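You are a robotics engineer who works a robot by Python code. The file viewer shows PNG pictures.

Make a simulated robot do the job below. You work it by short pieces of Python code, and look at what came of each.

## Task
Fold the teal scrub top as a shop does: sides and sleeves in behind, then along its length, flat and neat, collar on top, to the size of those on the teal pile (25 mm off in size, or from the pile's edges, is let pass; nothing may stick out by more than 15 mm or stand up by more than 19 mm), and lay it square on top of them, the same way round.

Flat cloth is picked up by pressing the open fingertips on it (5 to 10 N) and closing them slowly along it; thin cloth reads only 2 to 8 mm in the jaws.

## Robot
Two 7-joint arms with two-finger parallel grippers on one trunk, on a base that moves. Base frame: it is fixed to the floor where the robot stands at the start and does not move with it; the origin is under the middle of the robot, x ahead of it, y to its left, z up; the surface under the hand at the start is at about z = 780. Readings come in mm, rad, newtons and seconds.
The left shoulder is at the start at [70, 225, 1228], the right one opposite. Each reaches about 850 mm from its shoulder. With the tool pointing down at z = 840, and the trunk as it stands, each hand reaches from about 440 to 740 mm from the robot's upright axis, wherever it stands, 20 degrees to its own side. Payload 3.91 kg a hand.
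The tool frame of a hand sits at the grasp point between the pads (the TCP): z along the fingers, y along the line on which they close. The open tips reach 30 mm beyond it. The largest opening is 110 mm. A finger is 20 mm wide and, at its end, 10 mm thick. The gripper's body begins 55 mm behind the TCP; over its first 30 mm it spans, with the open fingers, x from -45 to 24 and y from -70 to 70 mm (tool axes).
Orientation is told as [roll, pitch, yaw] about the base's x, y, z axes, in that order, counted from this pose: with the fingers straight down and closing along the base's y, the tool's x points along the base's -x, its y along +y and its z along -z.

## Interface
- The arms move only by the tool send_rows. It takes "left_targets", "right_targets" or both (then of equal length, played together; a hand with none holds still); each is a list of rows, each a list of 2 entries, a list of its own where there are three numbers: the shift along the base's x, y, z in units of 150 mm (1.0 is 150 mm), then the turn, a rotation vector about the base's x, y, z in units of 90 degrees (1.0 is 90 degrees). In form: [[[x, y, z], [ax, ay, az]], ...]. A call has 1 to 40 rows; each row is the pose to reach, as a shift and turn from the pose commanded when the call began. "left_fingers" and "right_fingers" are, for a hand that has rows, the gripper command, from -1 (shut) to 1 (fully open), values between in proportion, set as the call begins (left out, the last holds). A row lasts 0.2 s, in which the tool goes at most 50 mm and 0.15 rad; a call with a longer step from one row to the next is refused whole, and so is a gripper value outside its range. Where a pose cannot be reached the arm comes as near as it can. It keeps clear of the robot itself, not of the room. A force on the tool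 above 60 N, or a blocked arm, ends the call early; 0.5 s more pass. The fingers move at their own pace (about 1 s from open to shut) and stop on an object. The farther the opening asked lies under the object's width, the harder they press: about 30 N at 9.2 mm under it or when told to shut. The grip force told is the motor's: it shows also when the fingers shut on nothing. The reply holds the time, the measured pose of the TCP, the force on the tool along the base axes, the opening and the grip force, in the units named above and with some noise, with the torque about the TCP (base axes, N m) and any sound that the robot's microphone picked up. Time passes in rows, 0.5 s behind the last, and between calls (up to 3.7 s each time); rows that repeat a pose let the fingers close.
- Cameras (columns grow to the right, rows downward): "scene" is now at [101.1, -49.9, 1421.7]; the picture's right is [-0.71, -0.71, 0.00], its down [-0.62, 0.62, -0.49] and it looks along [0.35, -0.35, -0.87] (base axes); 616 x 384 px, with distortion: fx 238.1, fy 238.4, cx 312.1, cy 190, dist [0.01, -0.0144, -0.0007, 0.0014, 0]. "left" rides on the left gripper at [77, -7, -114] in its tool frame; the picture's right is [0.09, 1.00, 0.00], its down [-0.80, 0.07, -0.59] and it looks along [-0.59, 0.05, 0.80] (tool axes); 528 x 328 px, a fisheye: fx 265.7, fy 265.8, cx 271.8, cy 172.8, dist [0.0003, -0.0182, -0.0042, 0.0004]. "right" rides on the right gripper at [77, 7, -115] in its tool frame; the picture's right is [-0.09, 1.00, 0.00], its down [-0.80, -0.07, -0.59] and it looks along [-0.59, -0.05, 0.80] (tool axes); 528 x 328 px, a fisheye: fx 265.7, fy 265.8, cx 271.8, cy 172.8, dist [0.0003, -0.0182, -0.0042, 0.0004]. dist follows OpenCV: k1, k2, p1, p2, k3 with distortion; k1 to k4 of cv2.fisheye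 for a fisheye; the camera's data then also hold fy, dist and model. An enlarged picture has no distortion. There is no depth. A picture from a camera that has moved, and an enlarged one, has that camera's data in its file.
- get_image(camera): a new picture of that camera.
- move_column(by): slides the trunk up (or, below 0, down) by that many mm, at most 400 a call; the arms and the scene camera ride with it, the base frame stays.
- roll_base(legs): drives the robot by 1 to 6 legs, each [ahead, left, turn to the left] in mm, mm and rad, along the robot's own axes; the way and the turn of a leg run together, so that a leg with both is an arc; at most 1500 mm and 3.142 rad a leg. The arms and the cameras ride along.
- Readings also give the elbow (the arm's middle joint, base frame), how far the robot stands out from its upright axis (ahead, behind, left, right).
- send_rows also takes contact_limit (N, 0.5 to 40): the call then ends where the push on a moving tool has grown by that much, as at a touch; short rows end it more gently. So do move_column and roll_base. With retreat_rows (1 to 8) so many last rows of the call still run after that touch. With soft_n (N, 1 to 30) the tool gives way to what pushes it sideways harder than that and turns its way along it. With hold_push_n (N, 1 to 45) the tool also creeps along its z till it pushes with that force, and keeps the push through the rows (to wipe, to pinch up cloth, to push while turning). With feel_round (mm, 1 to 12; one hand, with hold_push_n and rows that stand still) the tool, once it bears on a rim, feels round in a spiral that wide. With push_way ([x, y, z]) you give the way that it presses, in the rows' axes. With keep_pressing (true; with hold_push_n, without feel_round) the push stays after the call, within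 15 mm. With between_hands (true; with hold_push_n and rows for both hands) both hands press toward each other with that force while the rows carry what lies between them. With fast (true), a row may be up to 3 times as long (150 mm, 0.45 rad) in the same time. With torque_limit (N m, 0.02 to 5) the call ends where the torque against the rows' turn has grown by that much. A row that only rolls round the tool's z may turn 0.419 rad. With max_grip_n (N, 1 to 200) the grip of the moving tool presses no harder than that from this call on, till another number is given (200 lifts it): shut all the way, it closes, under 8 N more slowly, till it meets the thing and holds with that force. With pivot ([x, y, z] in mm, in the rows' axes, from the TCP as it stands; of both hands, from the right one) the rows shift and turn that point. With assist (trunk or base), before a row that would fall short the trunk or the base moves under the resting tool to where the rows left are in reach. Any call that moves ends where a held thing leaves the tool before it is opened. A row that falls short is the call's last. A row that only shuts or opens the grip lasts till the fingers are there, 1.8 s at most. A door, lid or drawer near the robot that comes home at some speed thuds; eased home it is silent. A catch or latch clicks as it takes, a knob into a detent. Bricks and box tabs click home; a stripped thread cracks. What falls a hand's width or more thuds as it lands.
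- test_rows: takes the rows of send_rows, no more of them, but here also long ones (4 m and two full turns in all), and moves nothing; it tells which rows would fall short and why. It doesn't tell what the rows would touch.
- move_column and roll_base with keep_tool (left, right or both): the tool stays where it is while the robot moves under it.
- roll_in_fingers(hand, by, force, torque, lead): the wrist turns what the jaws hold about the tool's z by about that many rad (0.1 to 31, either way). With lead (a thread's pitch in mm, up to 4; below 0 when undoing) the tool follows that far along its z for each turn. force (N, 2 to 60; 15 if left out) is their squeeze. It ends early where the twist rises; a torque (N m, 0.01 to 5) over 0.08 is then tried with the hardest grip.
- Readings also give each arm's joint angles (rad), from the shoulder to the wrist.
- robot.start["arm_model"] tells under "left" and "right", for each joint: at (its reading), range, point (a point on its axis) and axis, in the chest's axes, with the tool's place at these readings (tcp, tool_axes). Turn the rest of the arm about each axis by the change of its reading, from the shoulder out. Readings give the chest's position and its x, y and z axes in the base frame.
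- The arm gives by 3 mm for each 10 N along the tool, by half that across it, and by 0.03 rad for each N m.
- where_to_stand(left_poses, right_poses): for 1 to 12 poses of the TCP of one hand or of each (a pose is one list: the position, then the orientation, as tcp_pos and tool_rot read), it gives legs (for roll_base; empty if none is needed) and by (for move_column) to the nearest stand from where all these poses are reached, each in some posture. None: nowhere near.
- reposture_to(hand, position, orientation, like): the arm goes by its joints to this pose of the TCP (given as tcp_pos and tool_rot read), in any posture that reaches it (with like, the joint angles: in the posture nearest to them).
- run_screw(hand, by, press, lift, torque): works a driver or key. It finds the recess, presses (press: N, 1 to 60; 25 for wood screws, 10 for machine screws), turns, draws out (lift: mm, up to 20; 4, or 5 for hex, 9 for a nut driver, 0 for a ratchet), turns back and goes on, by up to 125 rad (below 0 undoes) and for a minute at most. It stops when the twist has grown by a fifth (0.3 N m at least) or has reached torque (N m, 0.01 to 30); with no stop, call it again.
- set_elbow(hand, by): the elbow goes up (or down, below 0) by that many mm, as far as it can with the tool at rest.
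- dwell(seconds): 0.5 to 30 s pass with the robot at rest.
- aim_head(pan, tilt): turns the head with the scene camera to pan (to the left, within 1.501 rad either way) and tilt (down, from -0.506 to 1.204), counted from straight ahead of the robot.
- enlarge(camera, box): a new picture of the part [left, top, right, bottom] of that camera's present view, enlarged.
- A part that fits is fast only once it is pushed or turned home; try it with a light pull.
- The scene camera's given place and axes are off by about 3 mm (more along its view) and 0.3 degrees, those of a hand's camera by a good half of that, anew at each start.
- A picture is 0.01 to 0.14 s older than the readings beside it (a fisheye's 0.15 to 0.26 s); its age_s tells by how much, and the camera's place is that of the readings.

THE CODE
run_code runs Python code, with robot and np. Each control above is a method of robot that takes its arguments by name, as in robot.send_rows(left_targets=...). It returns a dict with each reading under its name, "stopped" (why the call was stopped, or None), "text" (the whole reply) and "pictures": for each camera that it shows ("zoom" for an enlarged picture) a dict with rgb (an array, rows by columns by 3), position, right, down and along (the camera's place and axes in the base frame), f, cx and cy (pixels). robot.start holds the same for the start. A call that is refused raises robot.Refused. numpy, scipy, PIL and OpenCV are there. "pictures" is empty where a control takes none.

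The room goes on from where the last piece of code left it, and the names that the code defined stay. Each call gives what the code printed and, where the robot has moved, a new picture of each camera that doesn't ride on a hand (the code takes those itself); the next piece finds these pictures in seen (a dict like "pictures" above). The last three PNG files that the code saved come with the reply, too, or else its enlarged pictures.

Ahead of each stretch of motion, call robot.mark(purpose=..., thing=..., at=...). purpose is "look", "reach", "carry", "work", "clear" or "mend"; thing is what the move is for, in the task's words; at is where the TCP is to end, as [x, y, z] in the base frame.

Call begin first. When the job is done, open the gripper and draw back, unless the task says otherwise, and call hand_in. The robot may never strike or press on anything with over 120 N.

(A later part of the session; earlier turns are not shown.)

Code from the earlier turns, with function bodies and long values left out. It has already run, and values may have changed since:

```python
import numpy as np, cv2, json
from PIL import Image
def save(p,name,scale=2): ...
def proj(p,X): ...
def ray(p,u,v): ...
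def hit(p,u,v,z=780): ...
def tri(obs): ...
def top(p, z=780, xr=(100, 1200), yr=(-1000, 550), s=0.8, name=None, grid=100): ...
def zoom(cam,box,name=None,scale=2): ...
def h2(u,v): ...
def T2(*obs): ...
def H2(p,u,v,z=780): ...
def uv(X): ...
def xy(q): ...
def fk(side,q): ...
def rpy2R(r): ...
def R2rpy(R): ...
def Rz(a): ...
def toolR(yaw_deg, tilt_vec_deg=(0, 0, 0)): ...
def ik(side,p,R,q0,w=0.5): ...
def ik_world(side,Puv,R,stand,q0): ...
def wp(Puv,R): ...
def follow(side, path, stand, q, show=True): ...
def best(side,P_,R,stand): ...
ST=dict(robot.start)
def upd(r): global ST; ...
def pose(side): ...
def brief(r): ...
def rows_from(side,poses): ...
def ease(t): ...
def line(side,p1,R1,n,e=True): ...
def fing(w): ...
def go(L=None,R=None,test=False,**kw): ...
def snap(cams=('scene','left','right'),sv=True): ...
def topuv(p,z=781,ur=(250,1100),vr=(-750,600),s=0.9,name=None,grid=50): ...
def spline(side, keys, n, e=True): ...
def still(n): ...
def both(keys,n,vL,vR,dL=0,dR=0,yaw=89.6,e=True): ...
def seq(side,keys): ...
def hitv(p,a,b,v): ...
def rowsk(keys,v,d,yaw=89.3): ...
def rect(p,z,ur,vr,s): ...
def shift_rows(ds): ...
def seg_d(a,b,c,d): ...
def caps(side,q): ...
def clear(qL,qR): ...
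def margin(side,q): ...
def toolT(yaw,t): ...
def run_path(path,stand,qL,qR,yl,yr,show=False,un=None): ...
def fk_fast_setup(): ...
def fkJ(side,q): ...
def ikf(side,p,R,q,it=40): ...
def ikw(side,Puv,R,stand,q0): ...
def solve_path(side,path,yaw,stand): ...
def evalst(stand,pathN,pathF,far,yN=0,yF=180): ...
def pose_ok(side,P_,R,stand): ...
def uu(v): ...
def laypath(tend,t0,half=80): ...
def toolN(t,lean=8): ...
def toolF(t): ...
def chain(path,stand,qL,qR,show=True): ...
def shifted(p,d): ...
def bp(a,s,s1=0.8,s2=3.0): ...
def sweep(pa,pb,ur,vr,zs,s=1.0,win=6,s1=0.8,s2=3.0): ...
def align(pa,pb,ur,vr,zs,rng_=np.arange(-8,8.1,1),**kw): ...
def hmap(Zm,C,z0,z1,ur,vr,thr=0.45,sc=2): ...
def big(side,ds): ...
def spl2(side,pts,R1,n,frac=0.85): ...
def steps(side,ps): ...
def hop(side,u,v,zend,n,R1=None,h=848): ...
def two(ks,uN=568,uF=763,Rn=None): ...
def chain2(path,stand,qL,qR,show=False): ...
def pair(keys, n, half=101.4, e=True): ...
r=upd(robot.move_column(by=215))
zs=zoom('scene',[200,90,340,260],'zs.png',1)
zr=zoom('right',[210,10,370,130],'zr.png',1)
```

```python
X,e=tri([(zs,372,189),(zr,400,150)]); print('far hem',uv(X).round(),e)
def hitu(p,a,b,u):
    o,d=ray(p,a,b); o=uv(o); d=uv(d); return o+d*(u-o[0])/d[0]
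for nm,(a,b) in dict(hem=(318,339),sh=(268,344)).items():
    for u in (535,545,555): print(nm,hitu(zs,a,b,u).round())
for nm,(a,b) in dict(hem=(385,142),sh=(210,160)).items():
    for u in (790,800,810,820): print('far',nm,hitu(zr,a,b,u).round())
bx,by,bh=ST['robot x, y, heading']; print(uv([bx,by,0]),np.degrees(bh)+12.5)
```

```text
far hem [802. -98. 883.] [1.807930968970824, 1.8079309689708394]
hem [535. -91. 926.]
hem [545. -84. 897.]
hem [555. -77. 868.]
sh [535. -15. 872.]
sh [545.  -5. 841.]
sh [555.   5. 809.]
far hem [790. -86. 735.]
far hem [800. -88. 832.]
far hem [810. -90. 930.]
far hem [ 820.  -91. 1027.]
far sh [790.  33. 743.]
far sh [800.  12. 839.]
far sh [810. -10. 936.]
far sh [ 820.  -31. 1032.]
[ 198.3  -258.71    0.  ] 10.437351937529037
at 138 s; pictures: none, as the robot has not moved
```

```python
def leg_to(u,v,hd):
    bx,by,bh=ST['robot x, y, heading']; tgt=xy([u,v,0]); d=tgt-np.array([bx,by,0]); turn=np.radians(hd-12.5)-bh
    l=Rz(-bh-turn/2)@d
    return [float(l[0]),float(l[1]),float(turn)]
lg=leg_to(290,130,20); print(lg)
robot.mark(purpose="carry",thing="teal scrub top",at=list(map(float,xy([724,404,1213]))))
r=upd(robot.roll_base(legs=[lg])); brief(r); print(r['text'][:300])
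bx,by,bh=ST['robot x, y, heading']; print(uv([bx,by,0]),np.degrees(bh)+12.5)
P=snap(['scene','left','right'])
```

```text
[190.5265100226451, 351.0090033151383, 0.1668996938995747]
t 141.4 stopped None
  left uvz [ 624.9  389.5 1213. ] rpy [ -12.9   -0.5 -171.4] F [ 0.8 -0.8  0.9] w 8.5 gf 29.4 q [ 2.44  0.36 -2.15  2.06 -1.26  0.57 -0.28] el [ 427.  514. 1576.]
  right uvz [ 825.6  419.8 1213.8] rpy [ -12.6   -0.4 -171.2] F [0.8 1.5 1.2] w 7.9 gf 17.5 q [ 1.96 -0.24 -2.08  0.72 -1.2   0.78 -0.3 ] el [ 653.  113. 1465.]
  chest [ 291.9  132.5 1363.9] base [309.1, 60.6, 0.128] out [700.0, 260.0, 390.0, 290.0]
clock: 141.4
left_tcp_pos: [694.4, 245.0, 1213.0]
left_tool_rot: [-0.225, -0.009, 3.074]
left_contact_force: [0.6, -1.0, 0.9]
left_wrist_torque: [0.09, -0.31, -0.04]
left_grip_width: 8.5
left_finger_force: 29.4
left_joint angles: [2.442, 0.361, -2.149, 2.063, -1.262, 0.567, -0.276]
left_elbow: [528.
[288.66 126.07   0.  ] 19.833859777674537
at 143 s; pictures: scene, scene.png, left.png, right.png
```

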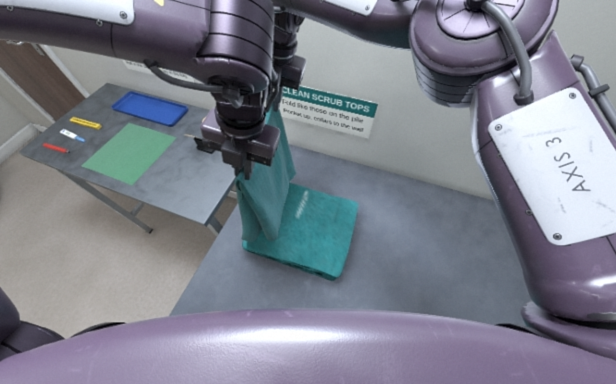

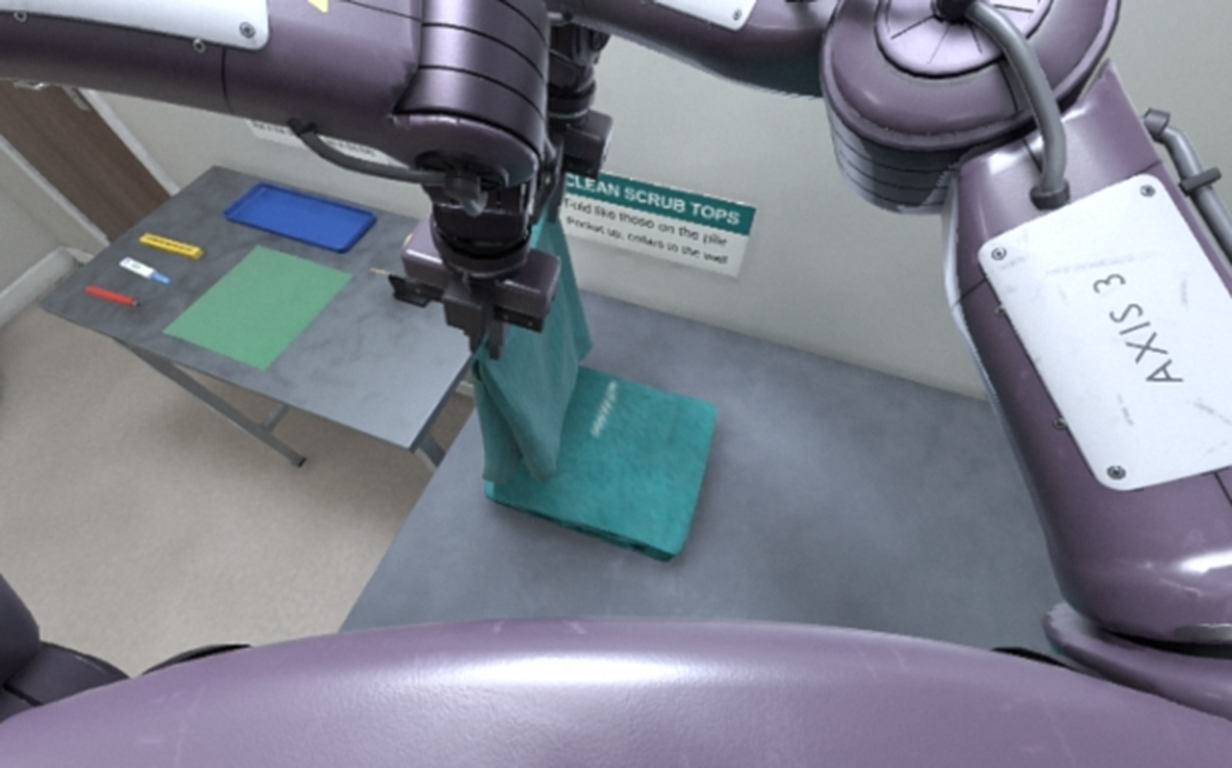

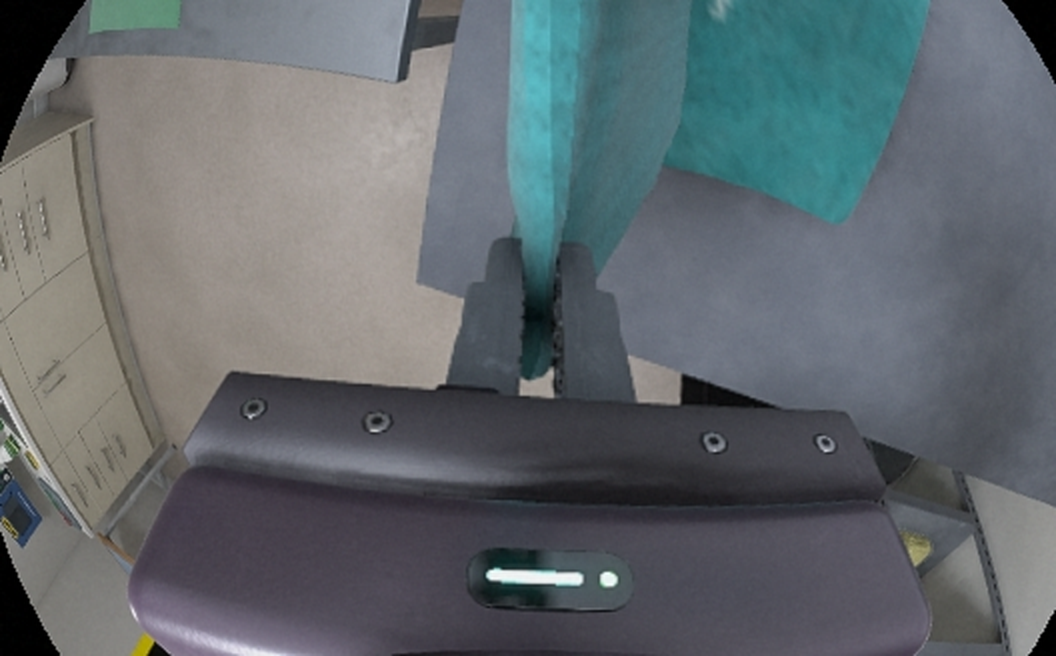

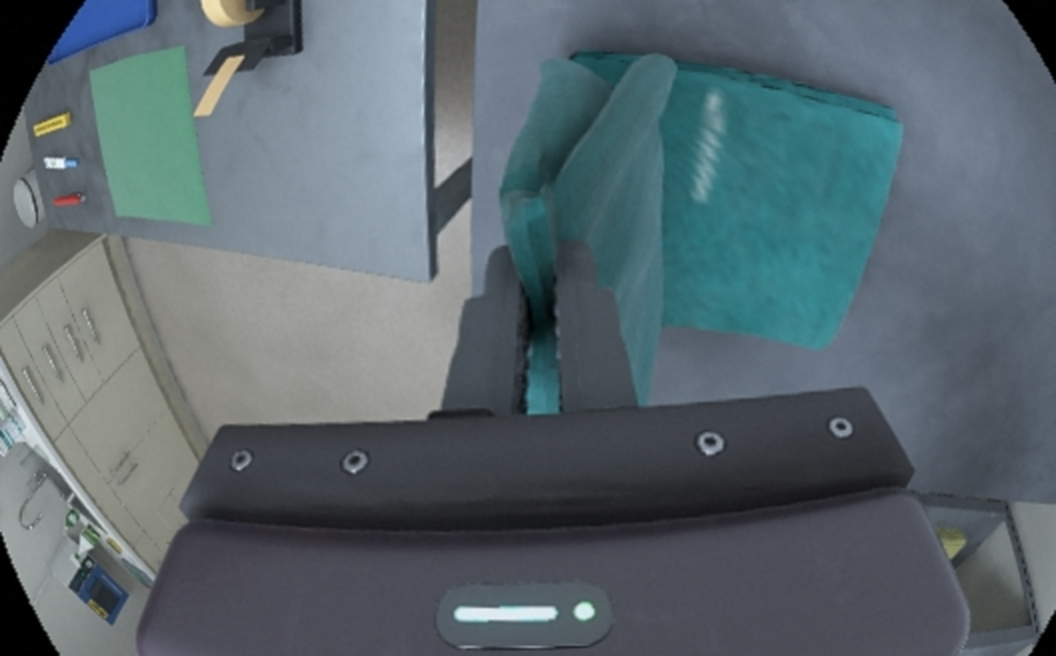

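```python
zs=zoom('scene',[225,160,385,290],'zs.png',1)
zr=zoom('right',[260,10,470,190],'zr.png',1)
a=topuv(zs,829,(520,920),(100,600),1.5); b=topuv(zr,829,(520,920),(100,600),1.5); c=topuv(P['left'],829,(520,920),(100,600),1.5)
Image.fromarray(np.vstack([np.hstack([a,b]),np.hstack([c,c*0])])).save('top.png')
L,R=pair([(716,480,1208,24,4.5),(709,530,1180,32,2.2),(708,535,1140,35,1.7)],10)
print(steps('left',L),steps('right',R)); r=go(L,R,test=True)
```

```text
[31.19  0.07] [27.89  0.07]
every row is in reach
at 144 s; pictures: scene, zs.png, zr.png, top.png
```

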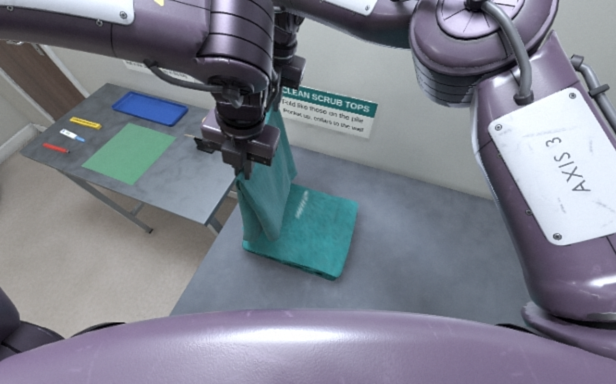

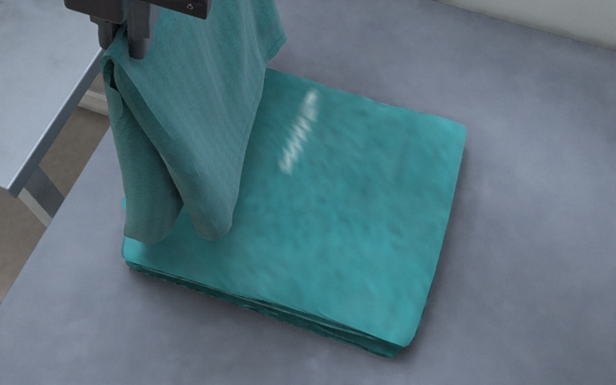

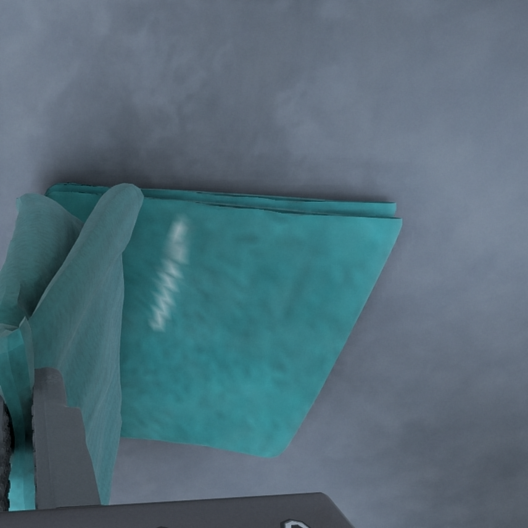

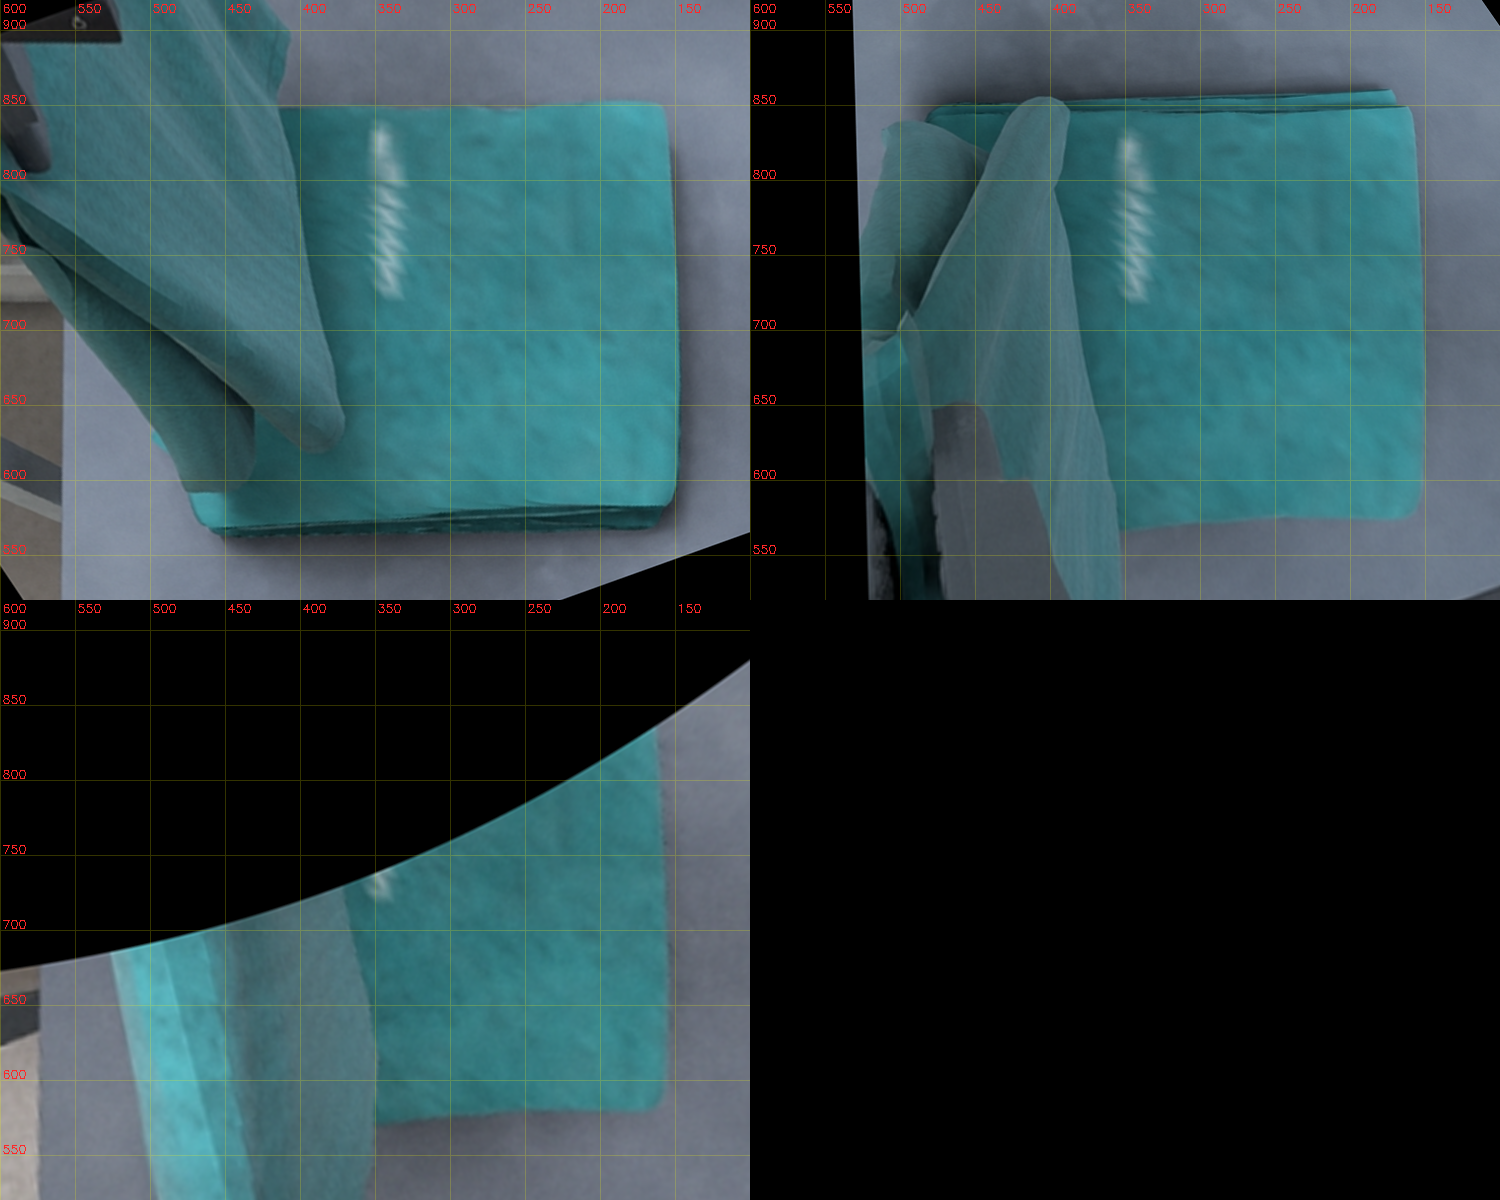

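```python
def uu(v): return 716-(v-150)*0.027
L,R=pair([(716,475,1208,24,4.5),(708,518,1180,32,2.2),(706,523,1140,35,1.7)],11)
L.append(L[-1]); R.append(R[-1])
print(steps('left',L),steps('right',R)); r=go(L,R,test=True)
if 'every row' in r['text']:
    robot.mark(purpose="carry",thing="teal scrub top",at=list(map(float,xy([706,523,1140]))))
    r=go(L,R)
    P=snap(['scene','left','right'],sv=False)
    zs=zoom('scene',[190,150,370,290],'zs.png',2)
    save(P['left'],'left.png'); save(P['right'],'right.png')
```

```text
[25.54  0.06] [22.25  0.06]
every row is in reach
t 147.2 stopped None
  left uvz [ 604.6  519.2 1140.1] rpy [ -34.9   -0.1 -178.1] F [-1.2 -0.4  0.3] w 8.1 gf 29.7 q [ 2.34  0.31 -2.47  2.13 -1.31  0.13 -0.4 ] el [ 455.  514. 1553.]
  right uvz [ 807.1  524.7 1140.7] rpy [ -34.9   -0.1 -178.2] F [1.2 2.6 0.9] w 7.7 gf 17.1 q [ 1.66 -0.19 -1.81  0.76 -0.83  0.37 -0.11] el [ 676.  109. 1385.]
  chest [ 291.9  131.6 1363.8] base [309.1, 60.6, 0.128] out [700.0, 260.0, 380.0, 290.0]
at 148 s; pictures: scene, zs.png, left.png, right.png
```

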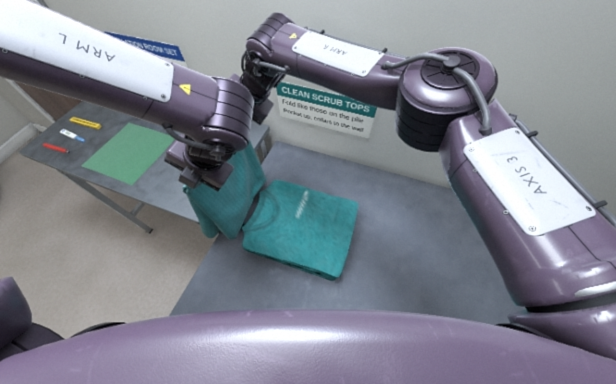

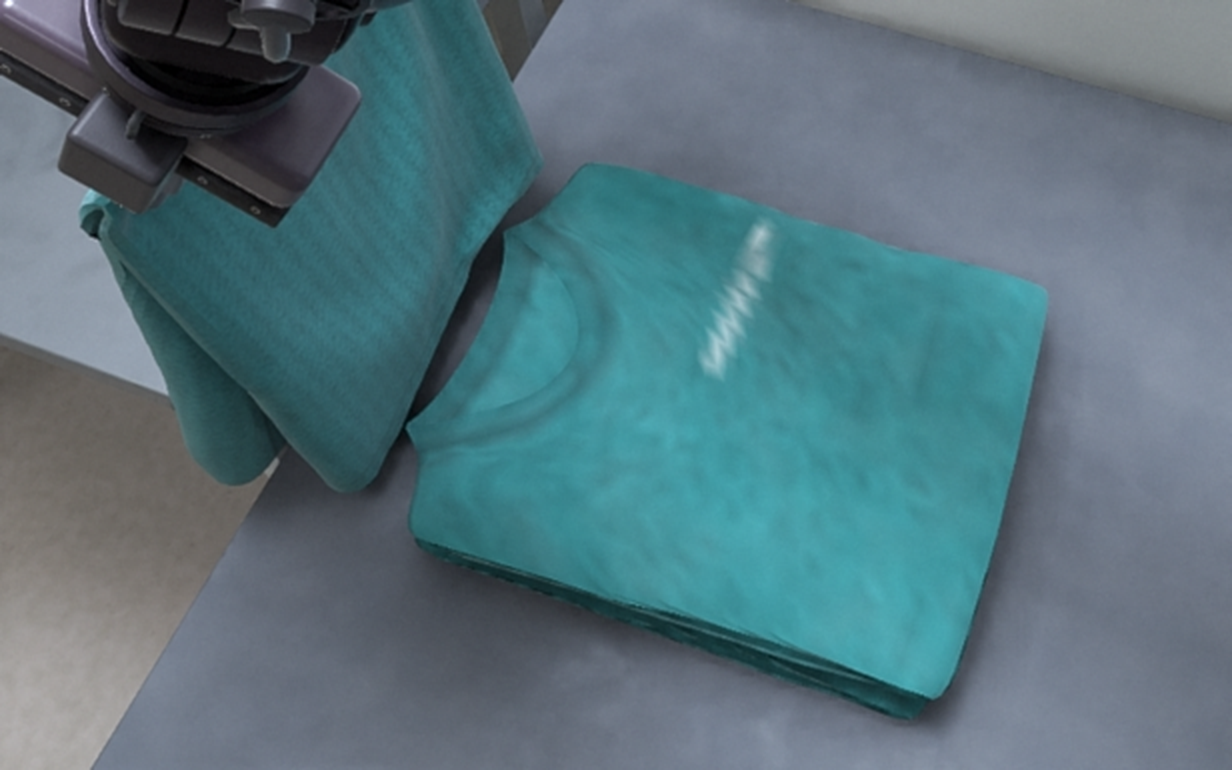

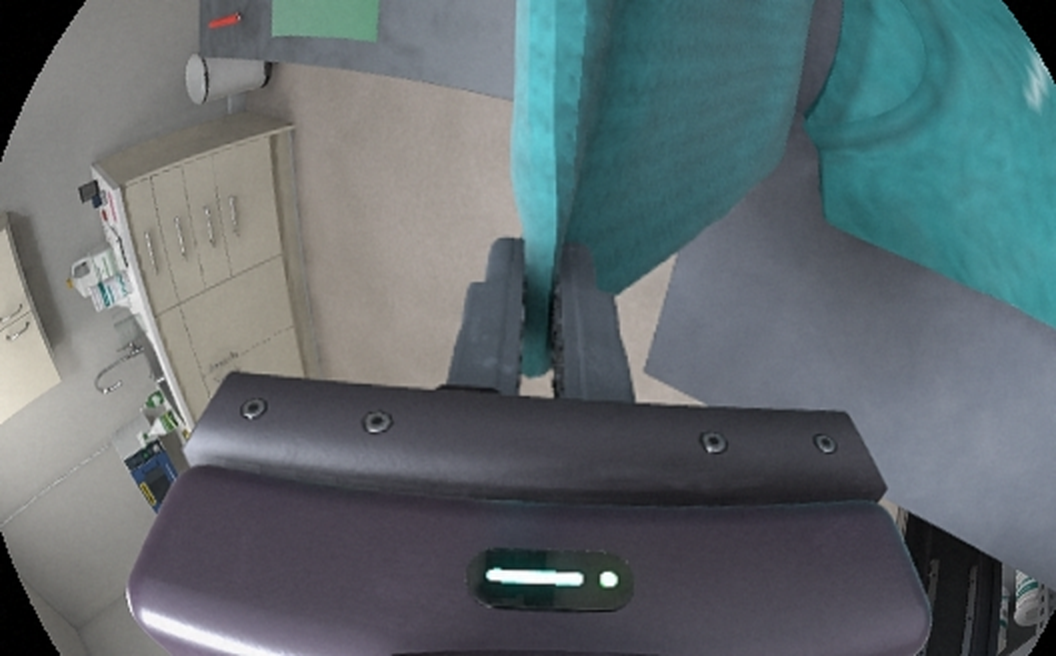

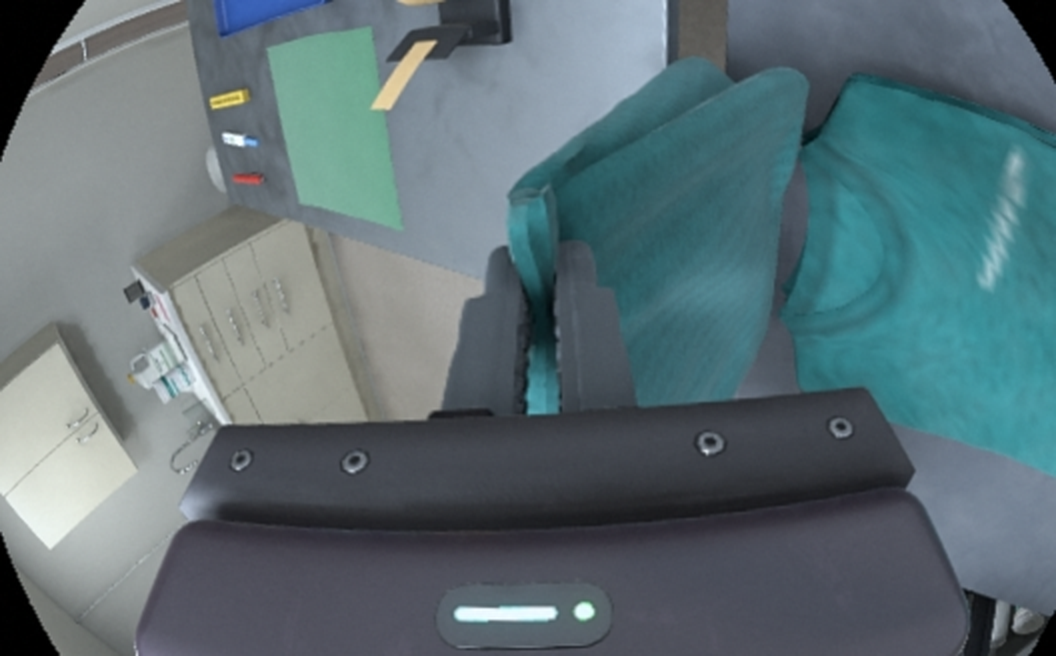

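```python
zr=zoom('right',[300,10,460,170],'zr.png',2)
zl=zoom('left',[300,0,460,160],'zl.png',2)
X,e=T2((zs,541,163),(P['right'],805,80)); print('far hem',uv(X).round(),e)
X,e=T2((zs,372,480),(P['left'],780,165)); print('near hem',uv(X).round(),e)
X,e=T2((zs,405,428),(P['left'],805,118),(P['right'],780,313)); print('pile near collar tip',uv(X).round(),e)
X,e=T2((zs,504,232),(P['right'],800,148)); print('pile far collar tip',uv(X).round(),e)
X,e=T2((zs,586,163),(P['right'],851,76)); print('pile far sh',uv(X).round(),e)
X,e=T2((zs,410,530),(P['left'],826,222)); print('pile near sh',uv(X).round(),e)
```

```text
far hem [834. 513. 820.] [2.1 2.1]
near hem [593. 516. 807.] [5.7 5.7]
pile near collar tip [631. 507. 817.] [3.1 5.  3.1]
pile far collar tip [778. 513. 814.] [1.1 1.1]
pile far sh [844. 480. 823.] [0.2 0.2]
pile near sh [569. 468. 831.] [3.3 3.3]
at 148 s; pictures: zr.png, zl.png
```

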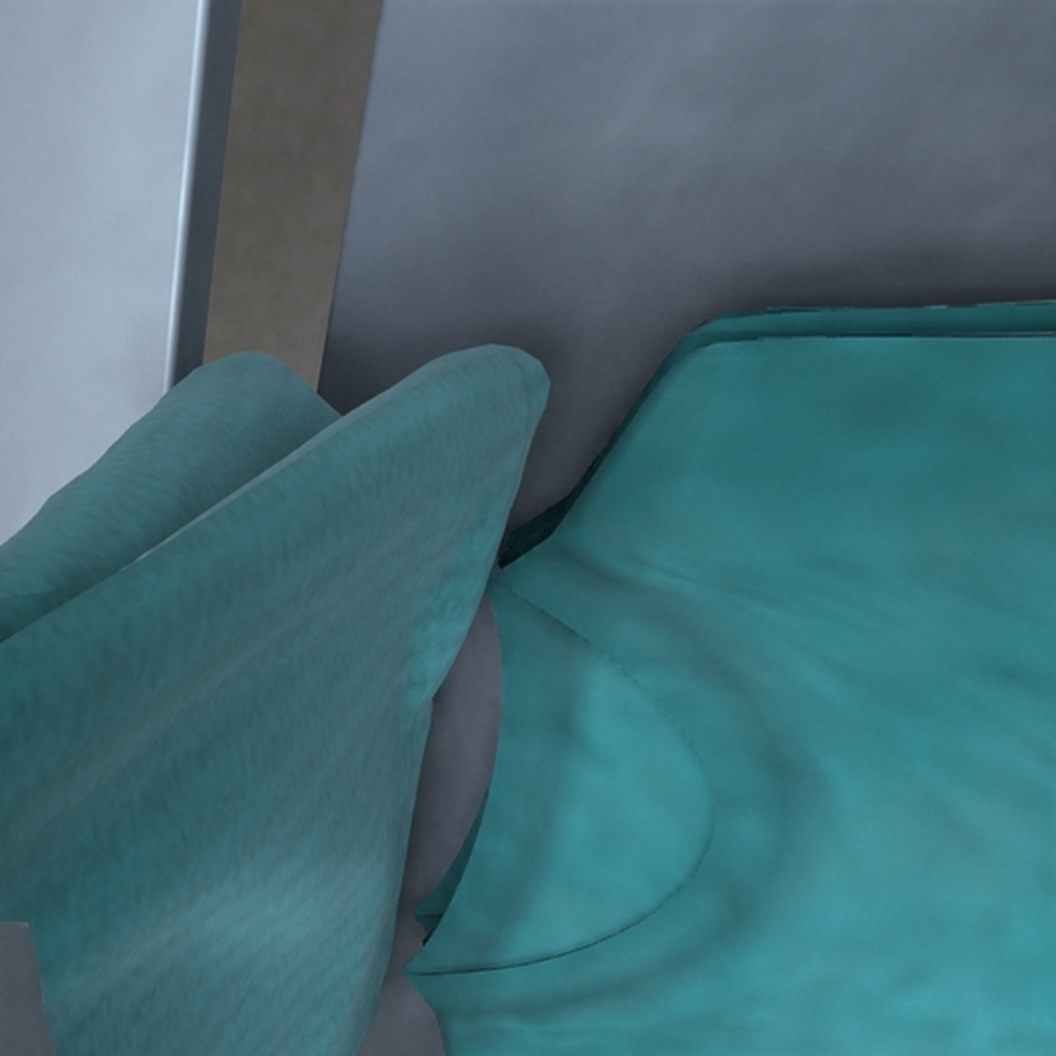

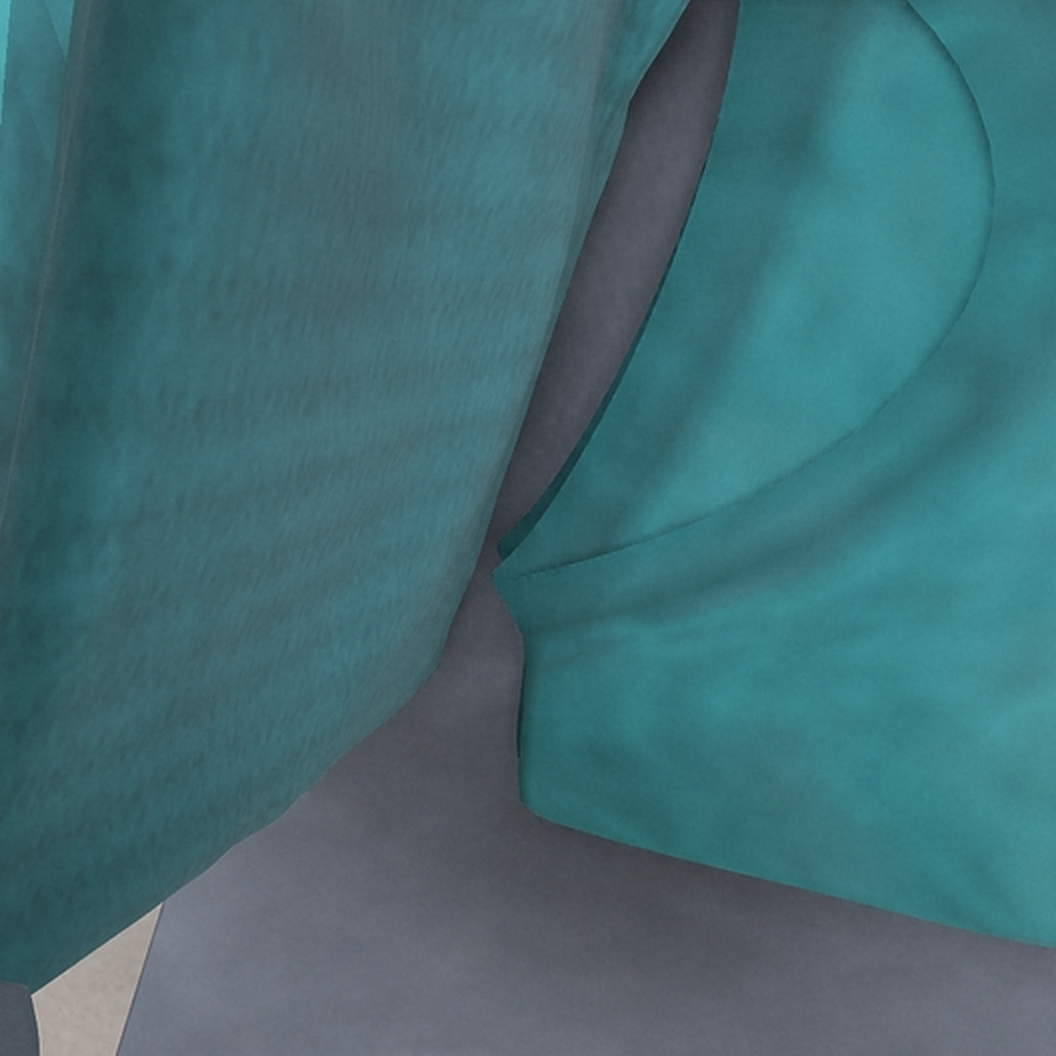

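```python
path=[(uu(523),523,1140,35),(uu(480),480,1122,35),(uu(430),430,1095,35),(uu(340),340,1020,33),(uu(240),240,932,30),(uu(170),170,875,27),(uu(150),150,865,25),(uu(120),120,890,20)]
L,R=pair([(*k,1.7) for k in path[1:]],24)
r=go(L,R,test=True)
qL=np.array(ST['left_joint angles']); qR=np.array(ST['right_joint angles'])
for stand in [(292,131,19.8,1364),(292,100,19.8,1364),(292,70,19.8,1364),(292,40,19.8,1364),(305,80,15,1364),(305,100,10,1364),(305,60,20,1300)]:
    print(stand); chain2(path,stand,qL,qR,show=True)
```

```text
left hand would fall short: row 14, 15, 16, 17, 18, 19, 20, 21, 22, 23, 24 (row 14: the arm would meet the robot's body; short by 9.0 mm and 0.0 rad; no clear posture reaches the last pose from here; it does with the base -71.0 mm ahead and -71.0 to the left; it does with the tool turned by [-0.052, -0.244, -0.087] rad about the base axes; with assist the robot looks for a place from which the rows are in reach)
(292, 131, 19.8, 1364)
   (706, 523, 1140, 35) L 0 R 0 clr 56 [ 2.33  0.32 -2.48  2.12 -1.3   0.11 -0.43] [ 1.65 -0.17 -1.8   0.78 -0.82  0.34 -0.09]
   (707, 480, 1122, 35) L 0 R 0 clr 56 [ 2.25  0.2  -2.4   2.11 -1.31  0.14 -0.3 ] [ 1.62  0.02 -1.77  1.03 -0.81  0.24 -0.09]
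   (708, 430, 1095, 35) L 0 R 0 clr 56 [ 2.15  0.06 -2.33  2.06 -1.32  0.16 -0.17] [ 1.58  0.2  -1.77  1.23 -0.77  0.17 -0.1 ]
   (711, 340, 1020, 33) L 0 R 0 clr 56 [ 1.91 -0.21 -2.3   1.85 -1.31  0.15 -0.01] [ 1.48  0.43 -1.85  1.43 -0.68  0.09 -0.21]
   (714, 240, 932, 30) L 14 R 0 clr 58 [ 1.52 -0.33 -2.22  1.5  -1.4  -0.04 -0.07] [ 1.37  0.61 -1.97  1.47 -0.56  0.08 -0.37]
   (715, 170, 875, 27) L 33 R 0 clr 64 [ 1.21 -0.33 -2.1   1.24 -1.4  -0.3  -0.23] [ 1.29  0.69 -2.04  1.43 -0.48  0.1  -0.49]
   (716, 150, 865, 25) L 35 R 0 clr 66 [ 1.13 -0.33 -2.04  1.17 -1.4  -0.39 -0.29] [ 1.29  0.71 -2.06  1.42 -0.49  0.1  -0.5 ]
   (717, 120, 890, 20) L 34 R 0 clr 65 [ 1.16 -0.33 -1.97  1.23 -1.4  -0.37 -0.27] [ 1.38  0.77 -2.09  1.51 -0.61  0.07 -0.49]
(292, 100, 19.8, 1364)
   (706, 523, 1140, 35) L 0 R 1 clr 50 [ 2.31  0.43 -2.5   2.1  -1.33  0.04 -0.54] [ 1.73 -0.33 -2.15  0.65 -0.54  0.58  0.23]
   (707, 480, 1122, 35) L 0 R 0 clr 56 [ 2.23  0.32 -2.42  2.1  -1.35  0.06 -0.4 ] [ 1.75 -0.14 -2.1   0.93 -0.53  0.45  0.2 ]
   (708, 430, 1095, 35) L 0 R 0 clr 56 [ 2.13  0.17 -2.35  2.07 -1.36  0.08 -0.25] [ 1.75  0.03 -2.1   1.16 -0.5   0.34  0.17]
   (711, 340, 1020, 33) L 0 R 0 clr 56 [ 1.89 -0.1  -2.3   1.88 -1.34  0.07 -0.07] [ 1.68  0.24 -2.2   1.37 -0.41  0.22  0.07]
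   (714, 240, 932, 30) L 1 R 0 clr 56 [ 1.54 -0.33 -2.28  1.51 -1.4  -0.02 -0.06] [ 1.58  0.4  -2.33  1.43 -0.29  0.17 -0.09]
   (715, 170, 875, 27) L 20 R 0 clr 60 [ 1.26 -0.33 -2.17  1.27 -1.4  -0.24 -0.2 ] [ 1.5   0.48 -2.42  1.4  -0.22  0.17 -0.19]
   (716, 150, 865, 25) L 22 R 0 clr 61 [ 1.19 -0.33 -2.11  1.2  -1.4  -0.31 -0.26] [ 1.49  0.49 -2.45  1.4  -0.23  0.17 -0.2 ]
   (717, 120, 890, 20) L 21 R 0 clr 61 [ 1.23 -0.33 -2.04  1.26 -1.4  -0.29 -0.23] [ 1.61  0.54 -2.49  1.5  -0.33  0.16 -0.19]
(292, 70, 19.8, 1364)
   (706, 523, 1140, 35) L 0 R 21 clr 50 [ 2.29  0.54 -2.5   2.06 -1.37 -0.04 -0.65] [ 1.69 -0.33 -2.07  0.64 -0.55  0.49  0.17]
   (707, 480, 1122, 35) L 0 R 0 clr 51 [ 2.21  0.43 -2.43  2.08 -1.39 -0.01 -0.5 ] [ 1.69 -0.28 -2.09  0.7  -0.58  0.51  0.15]
   (708, 430, 1095, 35) L 0 R 0 clr 56 [ 2.1   0.29 -2.36  2.06 -1.4   0.01 -0.33] [ 1.69 -0.07 -2.05  1.   -0.56  0.37  0.12]
   (711, 340, 1020, 33) L 0 R 0 clr 56 [ 1.86  0.01 -2.3   1.91 -1.37 -0.   -0.13] [ 1.62  0.17 -2.12  1.26 -0.48  0.23  0.04]
   (714, 240, 932, 30) L 0 R 0 clr 56 [ 1.59 -0.28 -2.33  1.58 -1.33 -0.01 -0.06] [ 1.52  0.35 -2.24  1.36 -0.36  0.17 -0.1 ]
   (715, 170, 875, 27) L 8 R 0 clr 57 [ 1.3  -0.33 -2.22  1.28 -1.4  -0.2  -0.19] [ 1.45  0.43 -2.33  1.34 -0.29  0.16 -0.19]
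   (716, 150, 865, 25) L 10 R 0 clr 58 [ 1.23 -0.33 -2.17  1.22 -1.4  -0.26 -0.23] [ 1.44  0.45 -2.36  1.34 -0.3   0.16 -0.21]
   (717, 120, 890, 20) L 8 R 0 clr 58 [ 1.28 -0.33 -2.1   1.29 -1.4  -0.23 -0.21] [ 1.55  0.5  -2.39  1.45 -0.4   0.15 -0.19]
(292, 40, 19.8, 1364)
   (706, 523, 1140, 35) L 0 R 42 clr 43 [ 2.28  0.64 -2.5   2.01 -1.4  -0.1  -0.76] [ 1.65 -0.33 -2.    0.64 -0.54  0.4   0.12]
   (707, 480, 1122, 35) L 0 R 14 clr 50 [ 2.21  0.53 -2.45  2.05 -1.4  -0.07 -0.6 ] [ 1.66 -0.33 -2.1   0.63 -0.54  0.5   0.17]
   (708, 430, 1095, 35) L 0 R 0 clr 56 [ 2.11  0.38 -2.39  2.05 -1.4  -0.05 -0.42] [ 1.67 -0.2  -2.09  0.82 -0.55  0.44  0.14]
   (711, 340, 1020, 33) L 0 R 0 clr 56 [ 1.86  0.11 -2.32  1.93 -1.37 -0.06 -0.19] [ 1.61  0.07 -2.13  1.14 -0.47  0.27  0.06]
   (714, 240, 932, 30) L 0 R 0 clr 56 [ 1.59 -0.18 -2.33  1.63 -1.33 -0.07 -0.1 ] [ 1.51  0.26 -2.24  1.27 -0.37  0.19 -0.06]
   (715, 170, 875, 27) L 0 R 0 clr 56 [ 1.37 -0.33 -2.32  1.33 -1.34 -0.12 -0.15] [ 1.44  0.35 -2.33  1.28 -0.3   0.17 -0.14]
   (716, 150, 865, 25) L 0 R 0 clr 56 [ 1.29 -0.33 -2.26  1.26 -1.36 -0.18 -0.2 ] [ 1.43  0.36 -2.35  1.28 -0.31  0.17 -0.16]
   (717, 120, 890, 20) L 0 R 0 clr 56 [ 1.35 -0.32 -2.17  1.34 -1.36 -0.16 -0.18] [ 1.54  0.41 -2.38  1.4  -0.41  0.16 -0.14]
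(305, 80, 15, 1364)
   (706, 523, 1140, 35) L 26 R 32 clr 37 [ 2.32  0.72 -2.5   2.17 -1.4  -0.08 -0.62] [ 1.63 -0.33 -1.87  0.72 -0.65  0.34  0.  ]
   (707, 480, 1122, 35) L 0 R 5 clr 54 [ 2.27  0.52 -2.49  2.21 -1.4  -0.02 -0.4 ] [ 1.66 -0.33 -1.98  0.71 -0.66  0.45  0.05]
   (708, 430, 1095, 35) L 0 R 0 clr 56 [ 2.14  0.36 -2.4   2.19 -1.4   0.01 -0.22] [ 1.64 -0.15 -1.95  0.95 -0.65  0.34  0.02]
   (711, 340, 1020, 33) L 0 R 0 clr 56 [ 1.88  0.07 -2.33  2.02 -1.36 -0.   -0.  ] [ 1.56  0.11 -2.01  1.23 -0.57  0.2  -0.06]
   (714, 240, 932, 30) L 0 R 0 clr 56 [ 1.61 -0.23 -2.34  1.68 -1.32 -0.01  0.06] [ 1.46  0.3  -2.13  1.33 -0.45  0.15 -0.19]
   (715, 170, 875, 27) L 1 R 0 clr 56 [ 1.32 -0.33 -2.27  1.34 -1.4  -0.14 -0.05] [ 1.39  0.39 -2.22  1.32 -0.39  0.15 -0.29]
   (716, 150, 865, 25) L 3 R 0 clr 56 [ 1.26 -0.33 -2.22  1.28 -1.4  -0.19 -0.09] [ 1.39  0.41 -2.24  1.32 -0.4   0.14 -0.3 ]
   (717, 120, 890, 20) L 1 R 0 clr 56 [ 1.31 -0.33 -2.14  1.34 -1.4  -0.17 -0.07] [ 1.49  0.46 -2.27  1.43 -0.5   0.13 -0.28]
(305, 100, 10, 1364)
   (706, 523, 1140, 35) L 51 R 41 clr 21 [ 2.33  0.73 -2.5   2.24 -1.4  -0.03 -0.49] [ 1.6  -0.33 -1.77  0.78 -0.69  0.26 -0.09]
   (707, 480, 1122, 35) L 13 R 14 clr 48 [ 2.3   0.55 -2.5   2.3  -1.4   0.02 -0.29] [ 1.62 -0.33 -1.86  0.76 -0.71  0.36 -0.07]
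   (708, 430, 1095, 35) L 0 R 0 clr 56 [ 2.16  0.38 -2.42  2.26 -1.4   0.04 -0.11] [ 1.6  -0.21 -1.87  0.9  -0.72  0.33 -0.09]
   (711, 340, 1020, 33) L 0 R 0 clr 56 [ 1.89  0.08 -2.34  2.07 -1.35  0.03  0.1 ] [ 1.51  0.05 -1.93  1.17 -0.65  0.2  -0.17]
   (714, 240, 932, 30) L 0 R 0 clr 56 [ 1.61 -0.21 -2.34  1.71 -1.31  0.02  0.15] [ 1.4   0.25 -2.04  1.27 -0.54  0.16 -0.3 ]
   (715, 170, 875, 27) L 0 R 0 clr 56 [ 1.35 -0.33 -2.3   1.37 -1.37 -0.07  0.04] [ 1.34  0.34 -2.12  1.26 -0.47  0.17 -0.4 ]
   (716, 150, 865, 25) L 0 R 0 clr 56 [ 1.27 -0.33 -2.24  1.29 -1.39 -0.14 -0.01] [ 1.34  0.36 -2.15  1.26 -0.48  0.16 -0.41]
   (717, 120, 890, 20) L 0 R 0 clr 56 [ 1.32 -0.32 -2.16  1.35 -1.38 -0.13  0.01] [ 1.43  0.42 -2.17  1.36 -0.58  0.14 -0.39]
(305, 60, 20, 1300)
   (706, 523, 1140, 35) L 15 R 22 clr 47 [ 2.5   0.61 -2.5   2.12 -1.4   0.08 -0.75] [ 1.82 -0.33 -2.06  0.69 -0.56  0.55  0.27]
   (707, 480, 1122, 35) L 0 R 0 clr 56 [ 2.44  0.47 -2.45  2.16 -1.4   0.13 -0.58] [ 1.84 -0.28 -2.08  0.76 -0.6   0.58  0.25]
   (708, 430, 1095, 35) L 0 R 0 clr 56 [ 2.34  0.33 -2.36  2.17 -1.39  0.16 -0.39] [ 1.84 -0.07 -2.04  1.07 -0.58  0.42  0.23]
   (711, 340, 1020, 33) L 0 R 0 clr 56 [ 2.09  0.06 -2.27  2.08 -1.35  0.14 -0.12] [ 1.78  0.18 -2.11  1.37 -0.51  0.26  0.15]
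   (714, 240, 932, 30) L 0 R 0 clr 56 [ 1.83 -0.25 -2.27  1.81 -1.31  0.11  0.03] [ 1.69  0.38 -2.25  1.52 -0.41  0.16  0.01]
   (715, 170, 875, 27) L 4 R 0 clr 56 [ 1.54 -0.33 -2.21  1.55 -1.4  -0.03 -0.03] [ 1.63  0.48 -2.35  1.55 -0.35  0.13 -0.1 ]
   (716, 150, 865, 25) L 7 R 0 clr 57 [ 1.48 -0.33 -2.18  1.5  -1.4  -0.07 -0.05] [ 1.63  0.49 -2.38  1.55 -0.36  0.13 -0.11]
   (717, 120, 890, 20) L 4 R 0 clr 56 [ 1.53 -0.33 -2.09  1.54 -1.4  -0.04 -0.04] [ 1.74  0.53 -2.41  1.64 -0.46  0.14 -0.1 ]
at 148 s; pictures: scene
```

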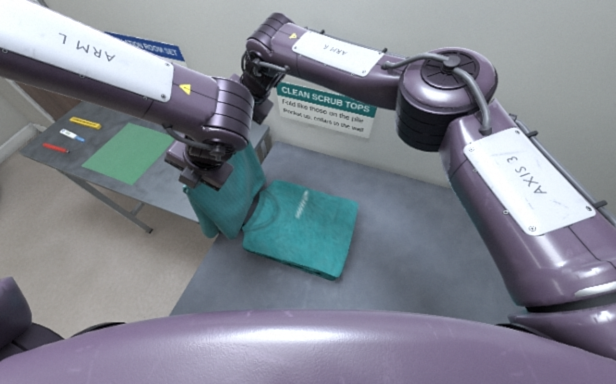

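```python
robot.mark(purpose="carry",thing="teal scrub top",at=list(map(float,xy([708,425,1120]))))
L,R=pair([(706,514,1120,35,1.7)],3)
r=go(L,R)
bx,by,bh=ST['robot x, y, heading']; b=uv([bx,by,0]); hd=np.degrees(bh)+12.5
lg=leg_to(b[0]+2.4,b[1]-89,hd); print(lg)
r=upd(robot.roll_base(legs=[lg])); brief(r)
P=snap(['scene','left','right'],sv=False)
zs=zoom('scene',[180,140,360,280],'zs.png',2)
save(P['left'],'left.png'); save(P['right'],'right.png')
```

```text
t 148.7 stopped None
  left uvz [ 604.8  510.7 1119.5] rpy [ -35.3    0.2 -178.6] F [ 0.4  0.3 -0.2] w 8.1 gf 29.9 q [ 2.28  0.27 -2.47  2.12 -1.28  0.09 -0.35] el [ 471.  505. 1543.]
  right uvz [ 806.7  517.1 1120.2] rpy [ -35.4    0.2 -178.6] F [0.1 1.4 2. ] w 7.7 gf 16.9 q [ 1.62 -0.14 -1.8   0.82 -0.79  0.32 -0.11] el [ 684.   97. 1374.]
  chest [ 292.1  131.2 1363.8] base [309.1, 60.6, 0.128] out [700.0, 260.0, 370.0, 290.0]
[-27.939523044056426, -84.53486293873459, 0.0]
t 150.5 stopped None
  left uvz [ 607.1  417.8 1120.8] rpy [ -35.5    0.2 -178.6] F [-2.3 -0.4 -2.4] w 8.1 gf 30.2 q [ 2.28  0.27 -2.47  2.12 -1.28  0.1  -0.35] el [ 473.  415. 1543.]
  right uvz [ 808.8  424.2 1121.1] rpy [ -35.4    0.1 -178.5] F [0.1 1.  1. ] w 7.7 gf 16.6 q [ 1.62 -0.14 -1.81  0.82 -0.8   0.32 -0.11] el [ 685.    9. 1374.]
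  chest [ 294.3   37.6 1363.8] base [292.7, -25.1, 0.128] out [700.0, 260.0, 360.0, 290.0]
at 151 s; pictures: scene, zs.png, left.png, right.png
```

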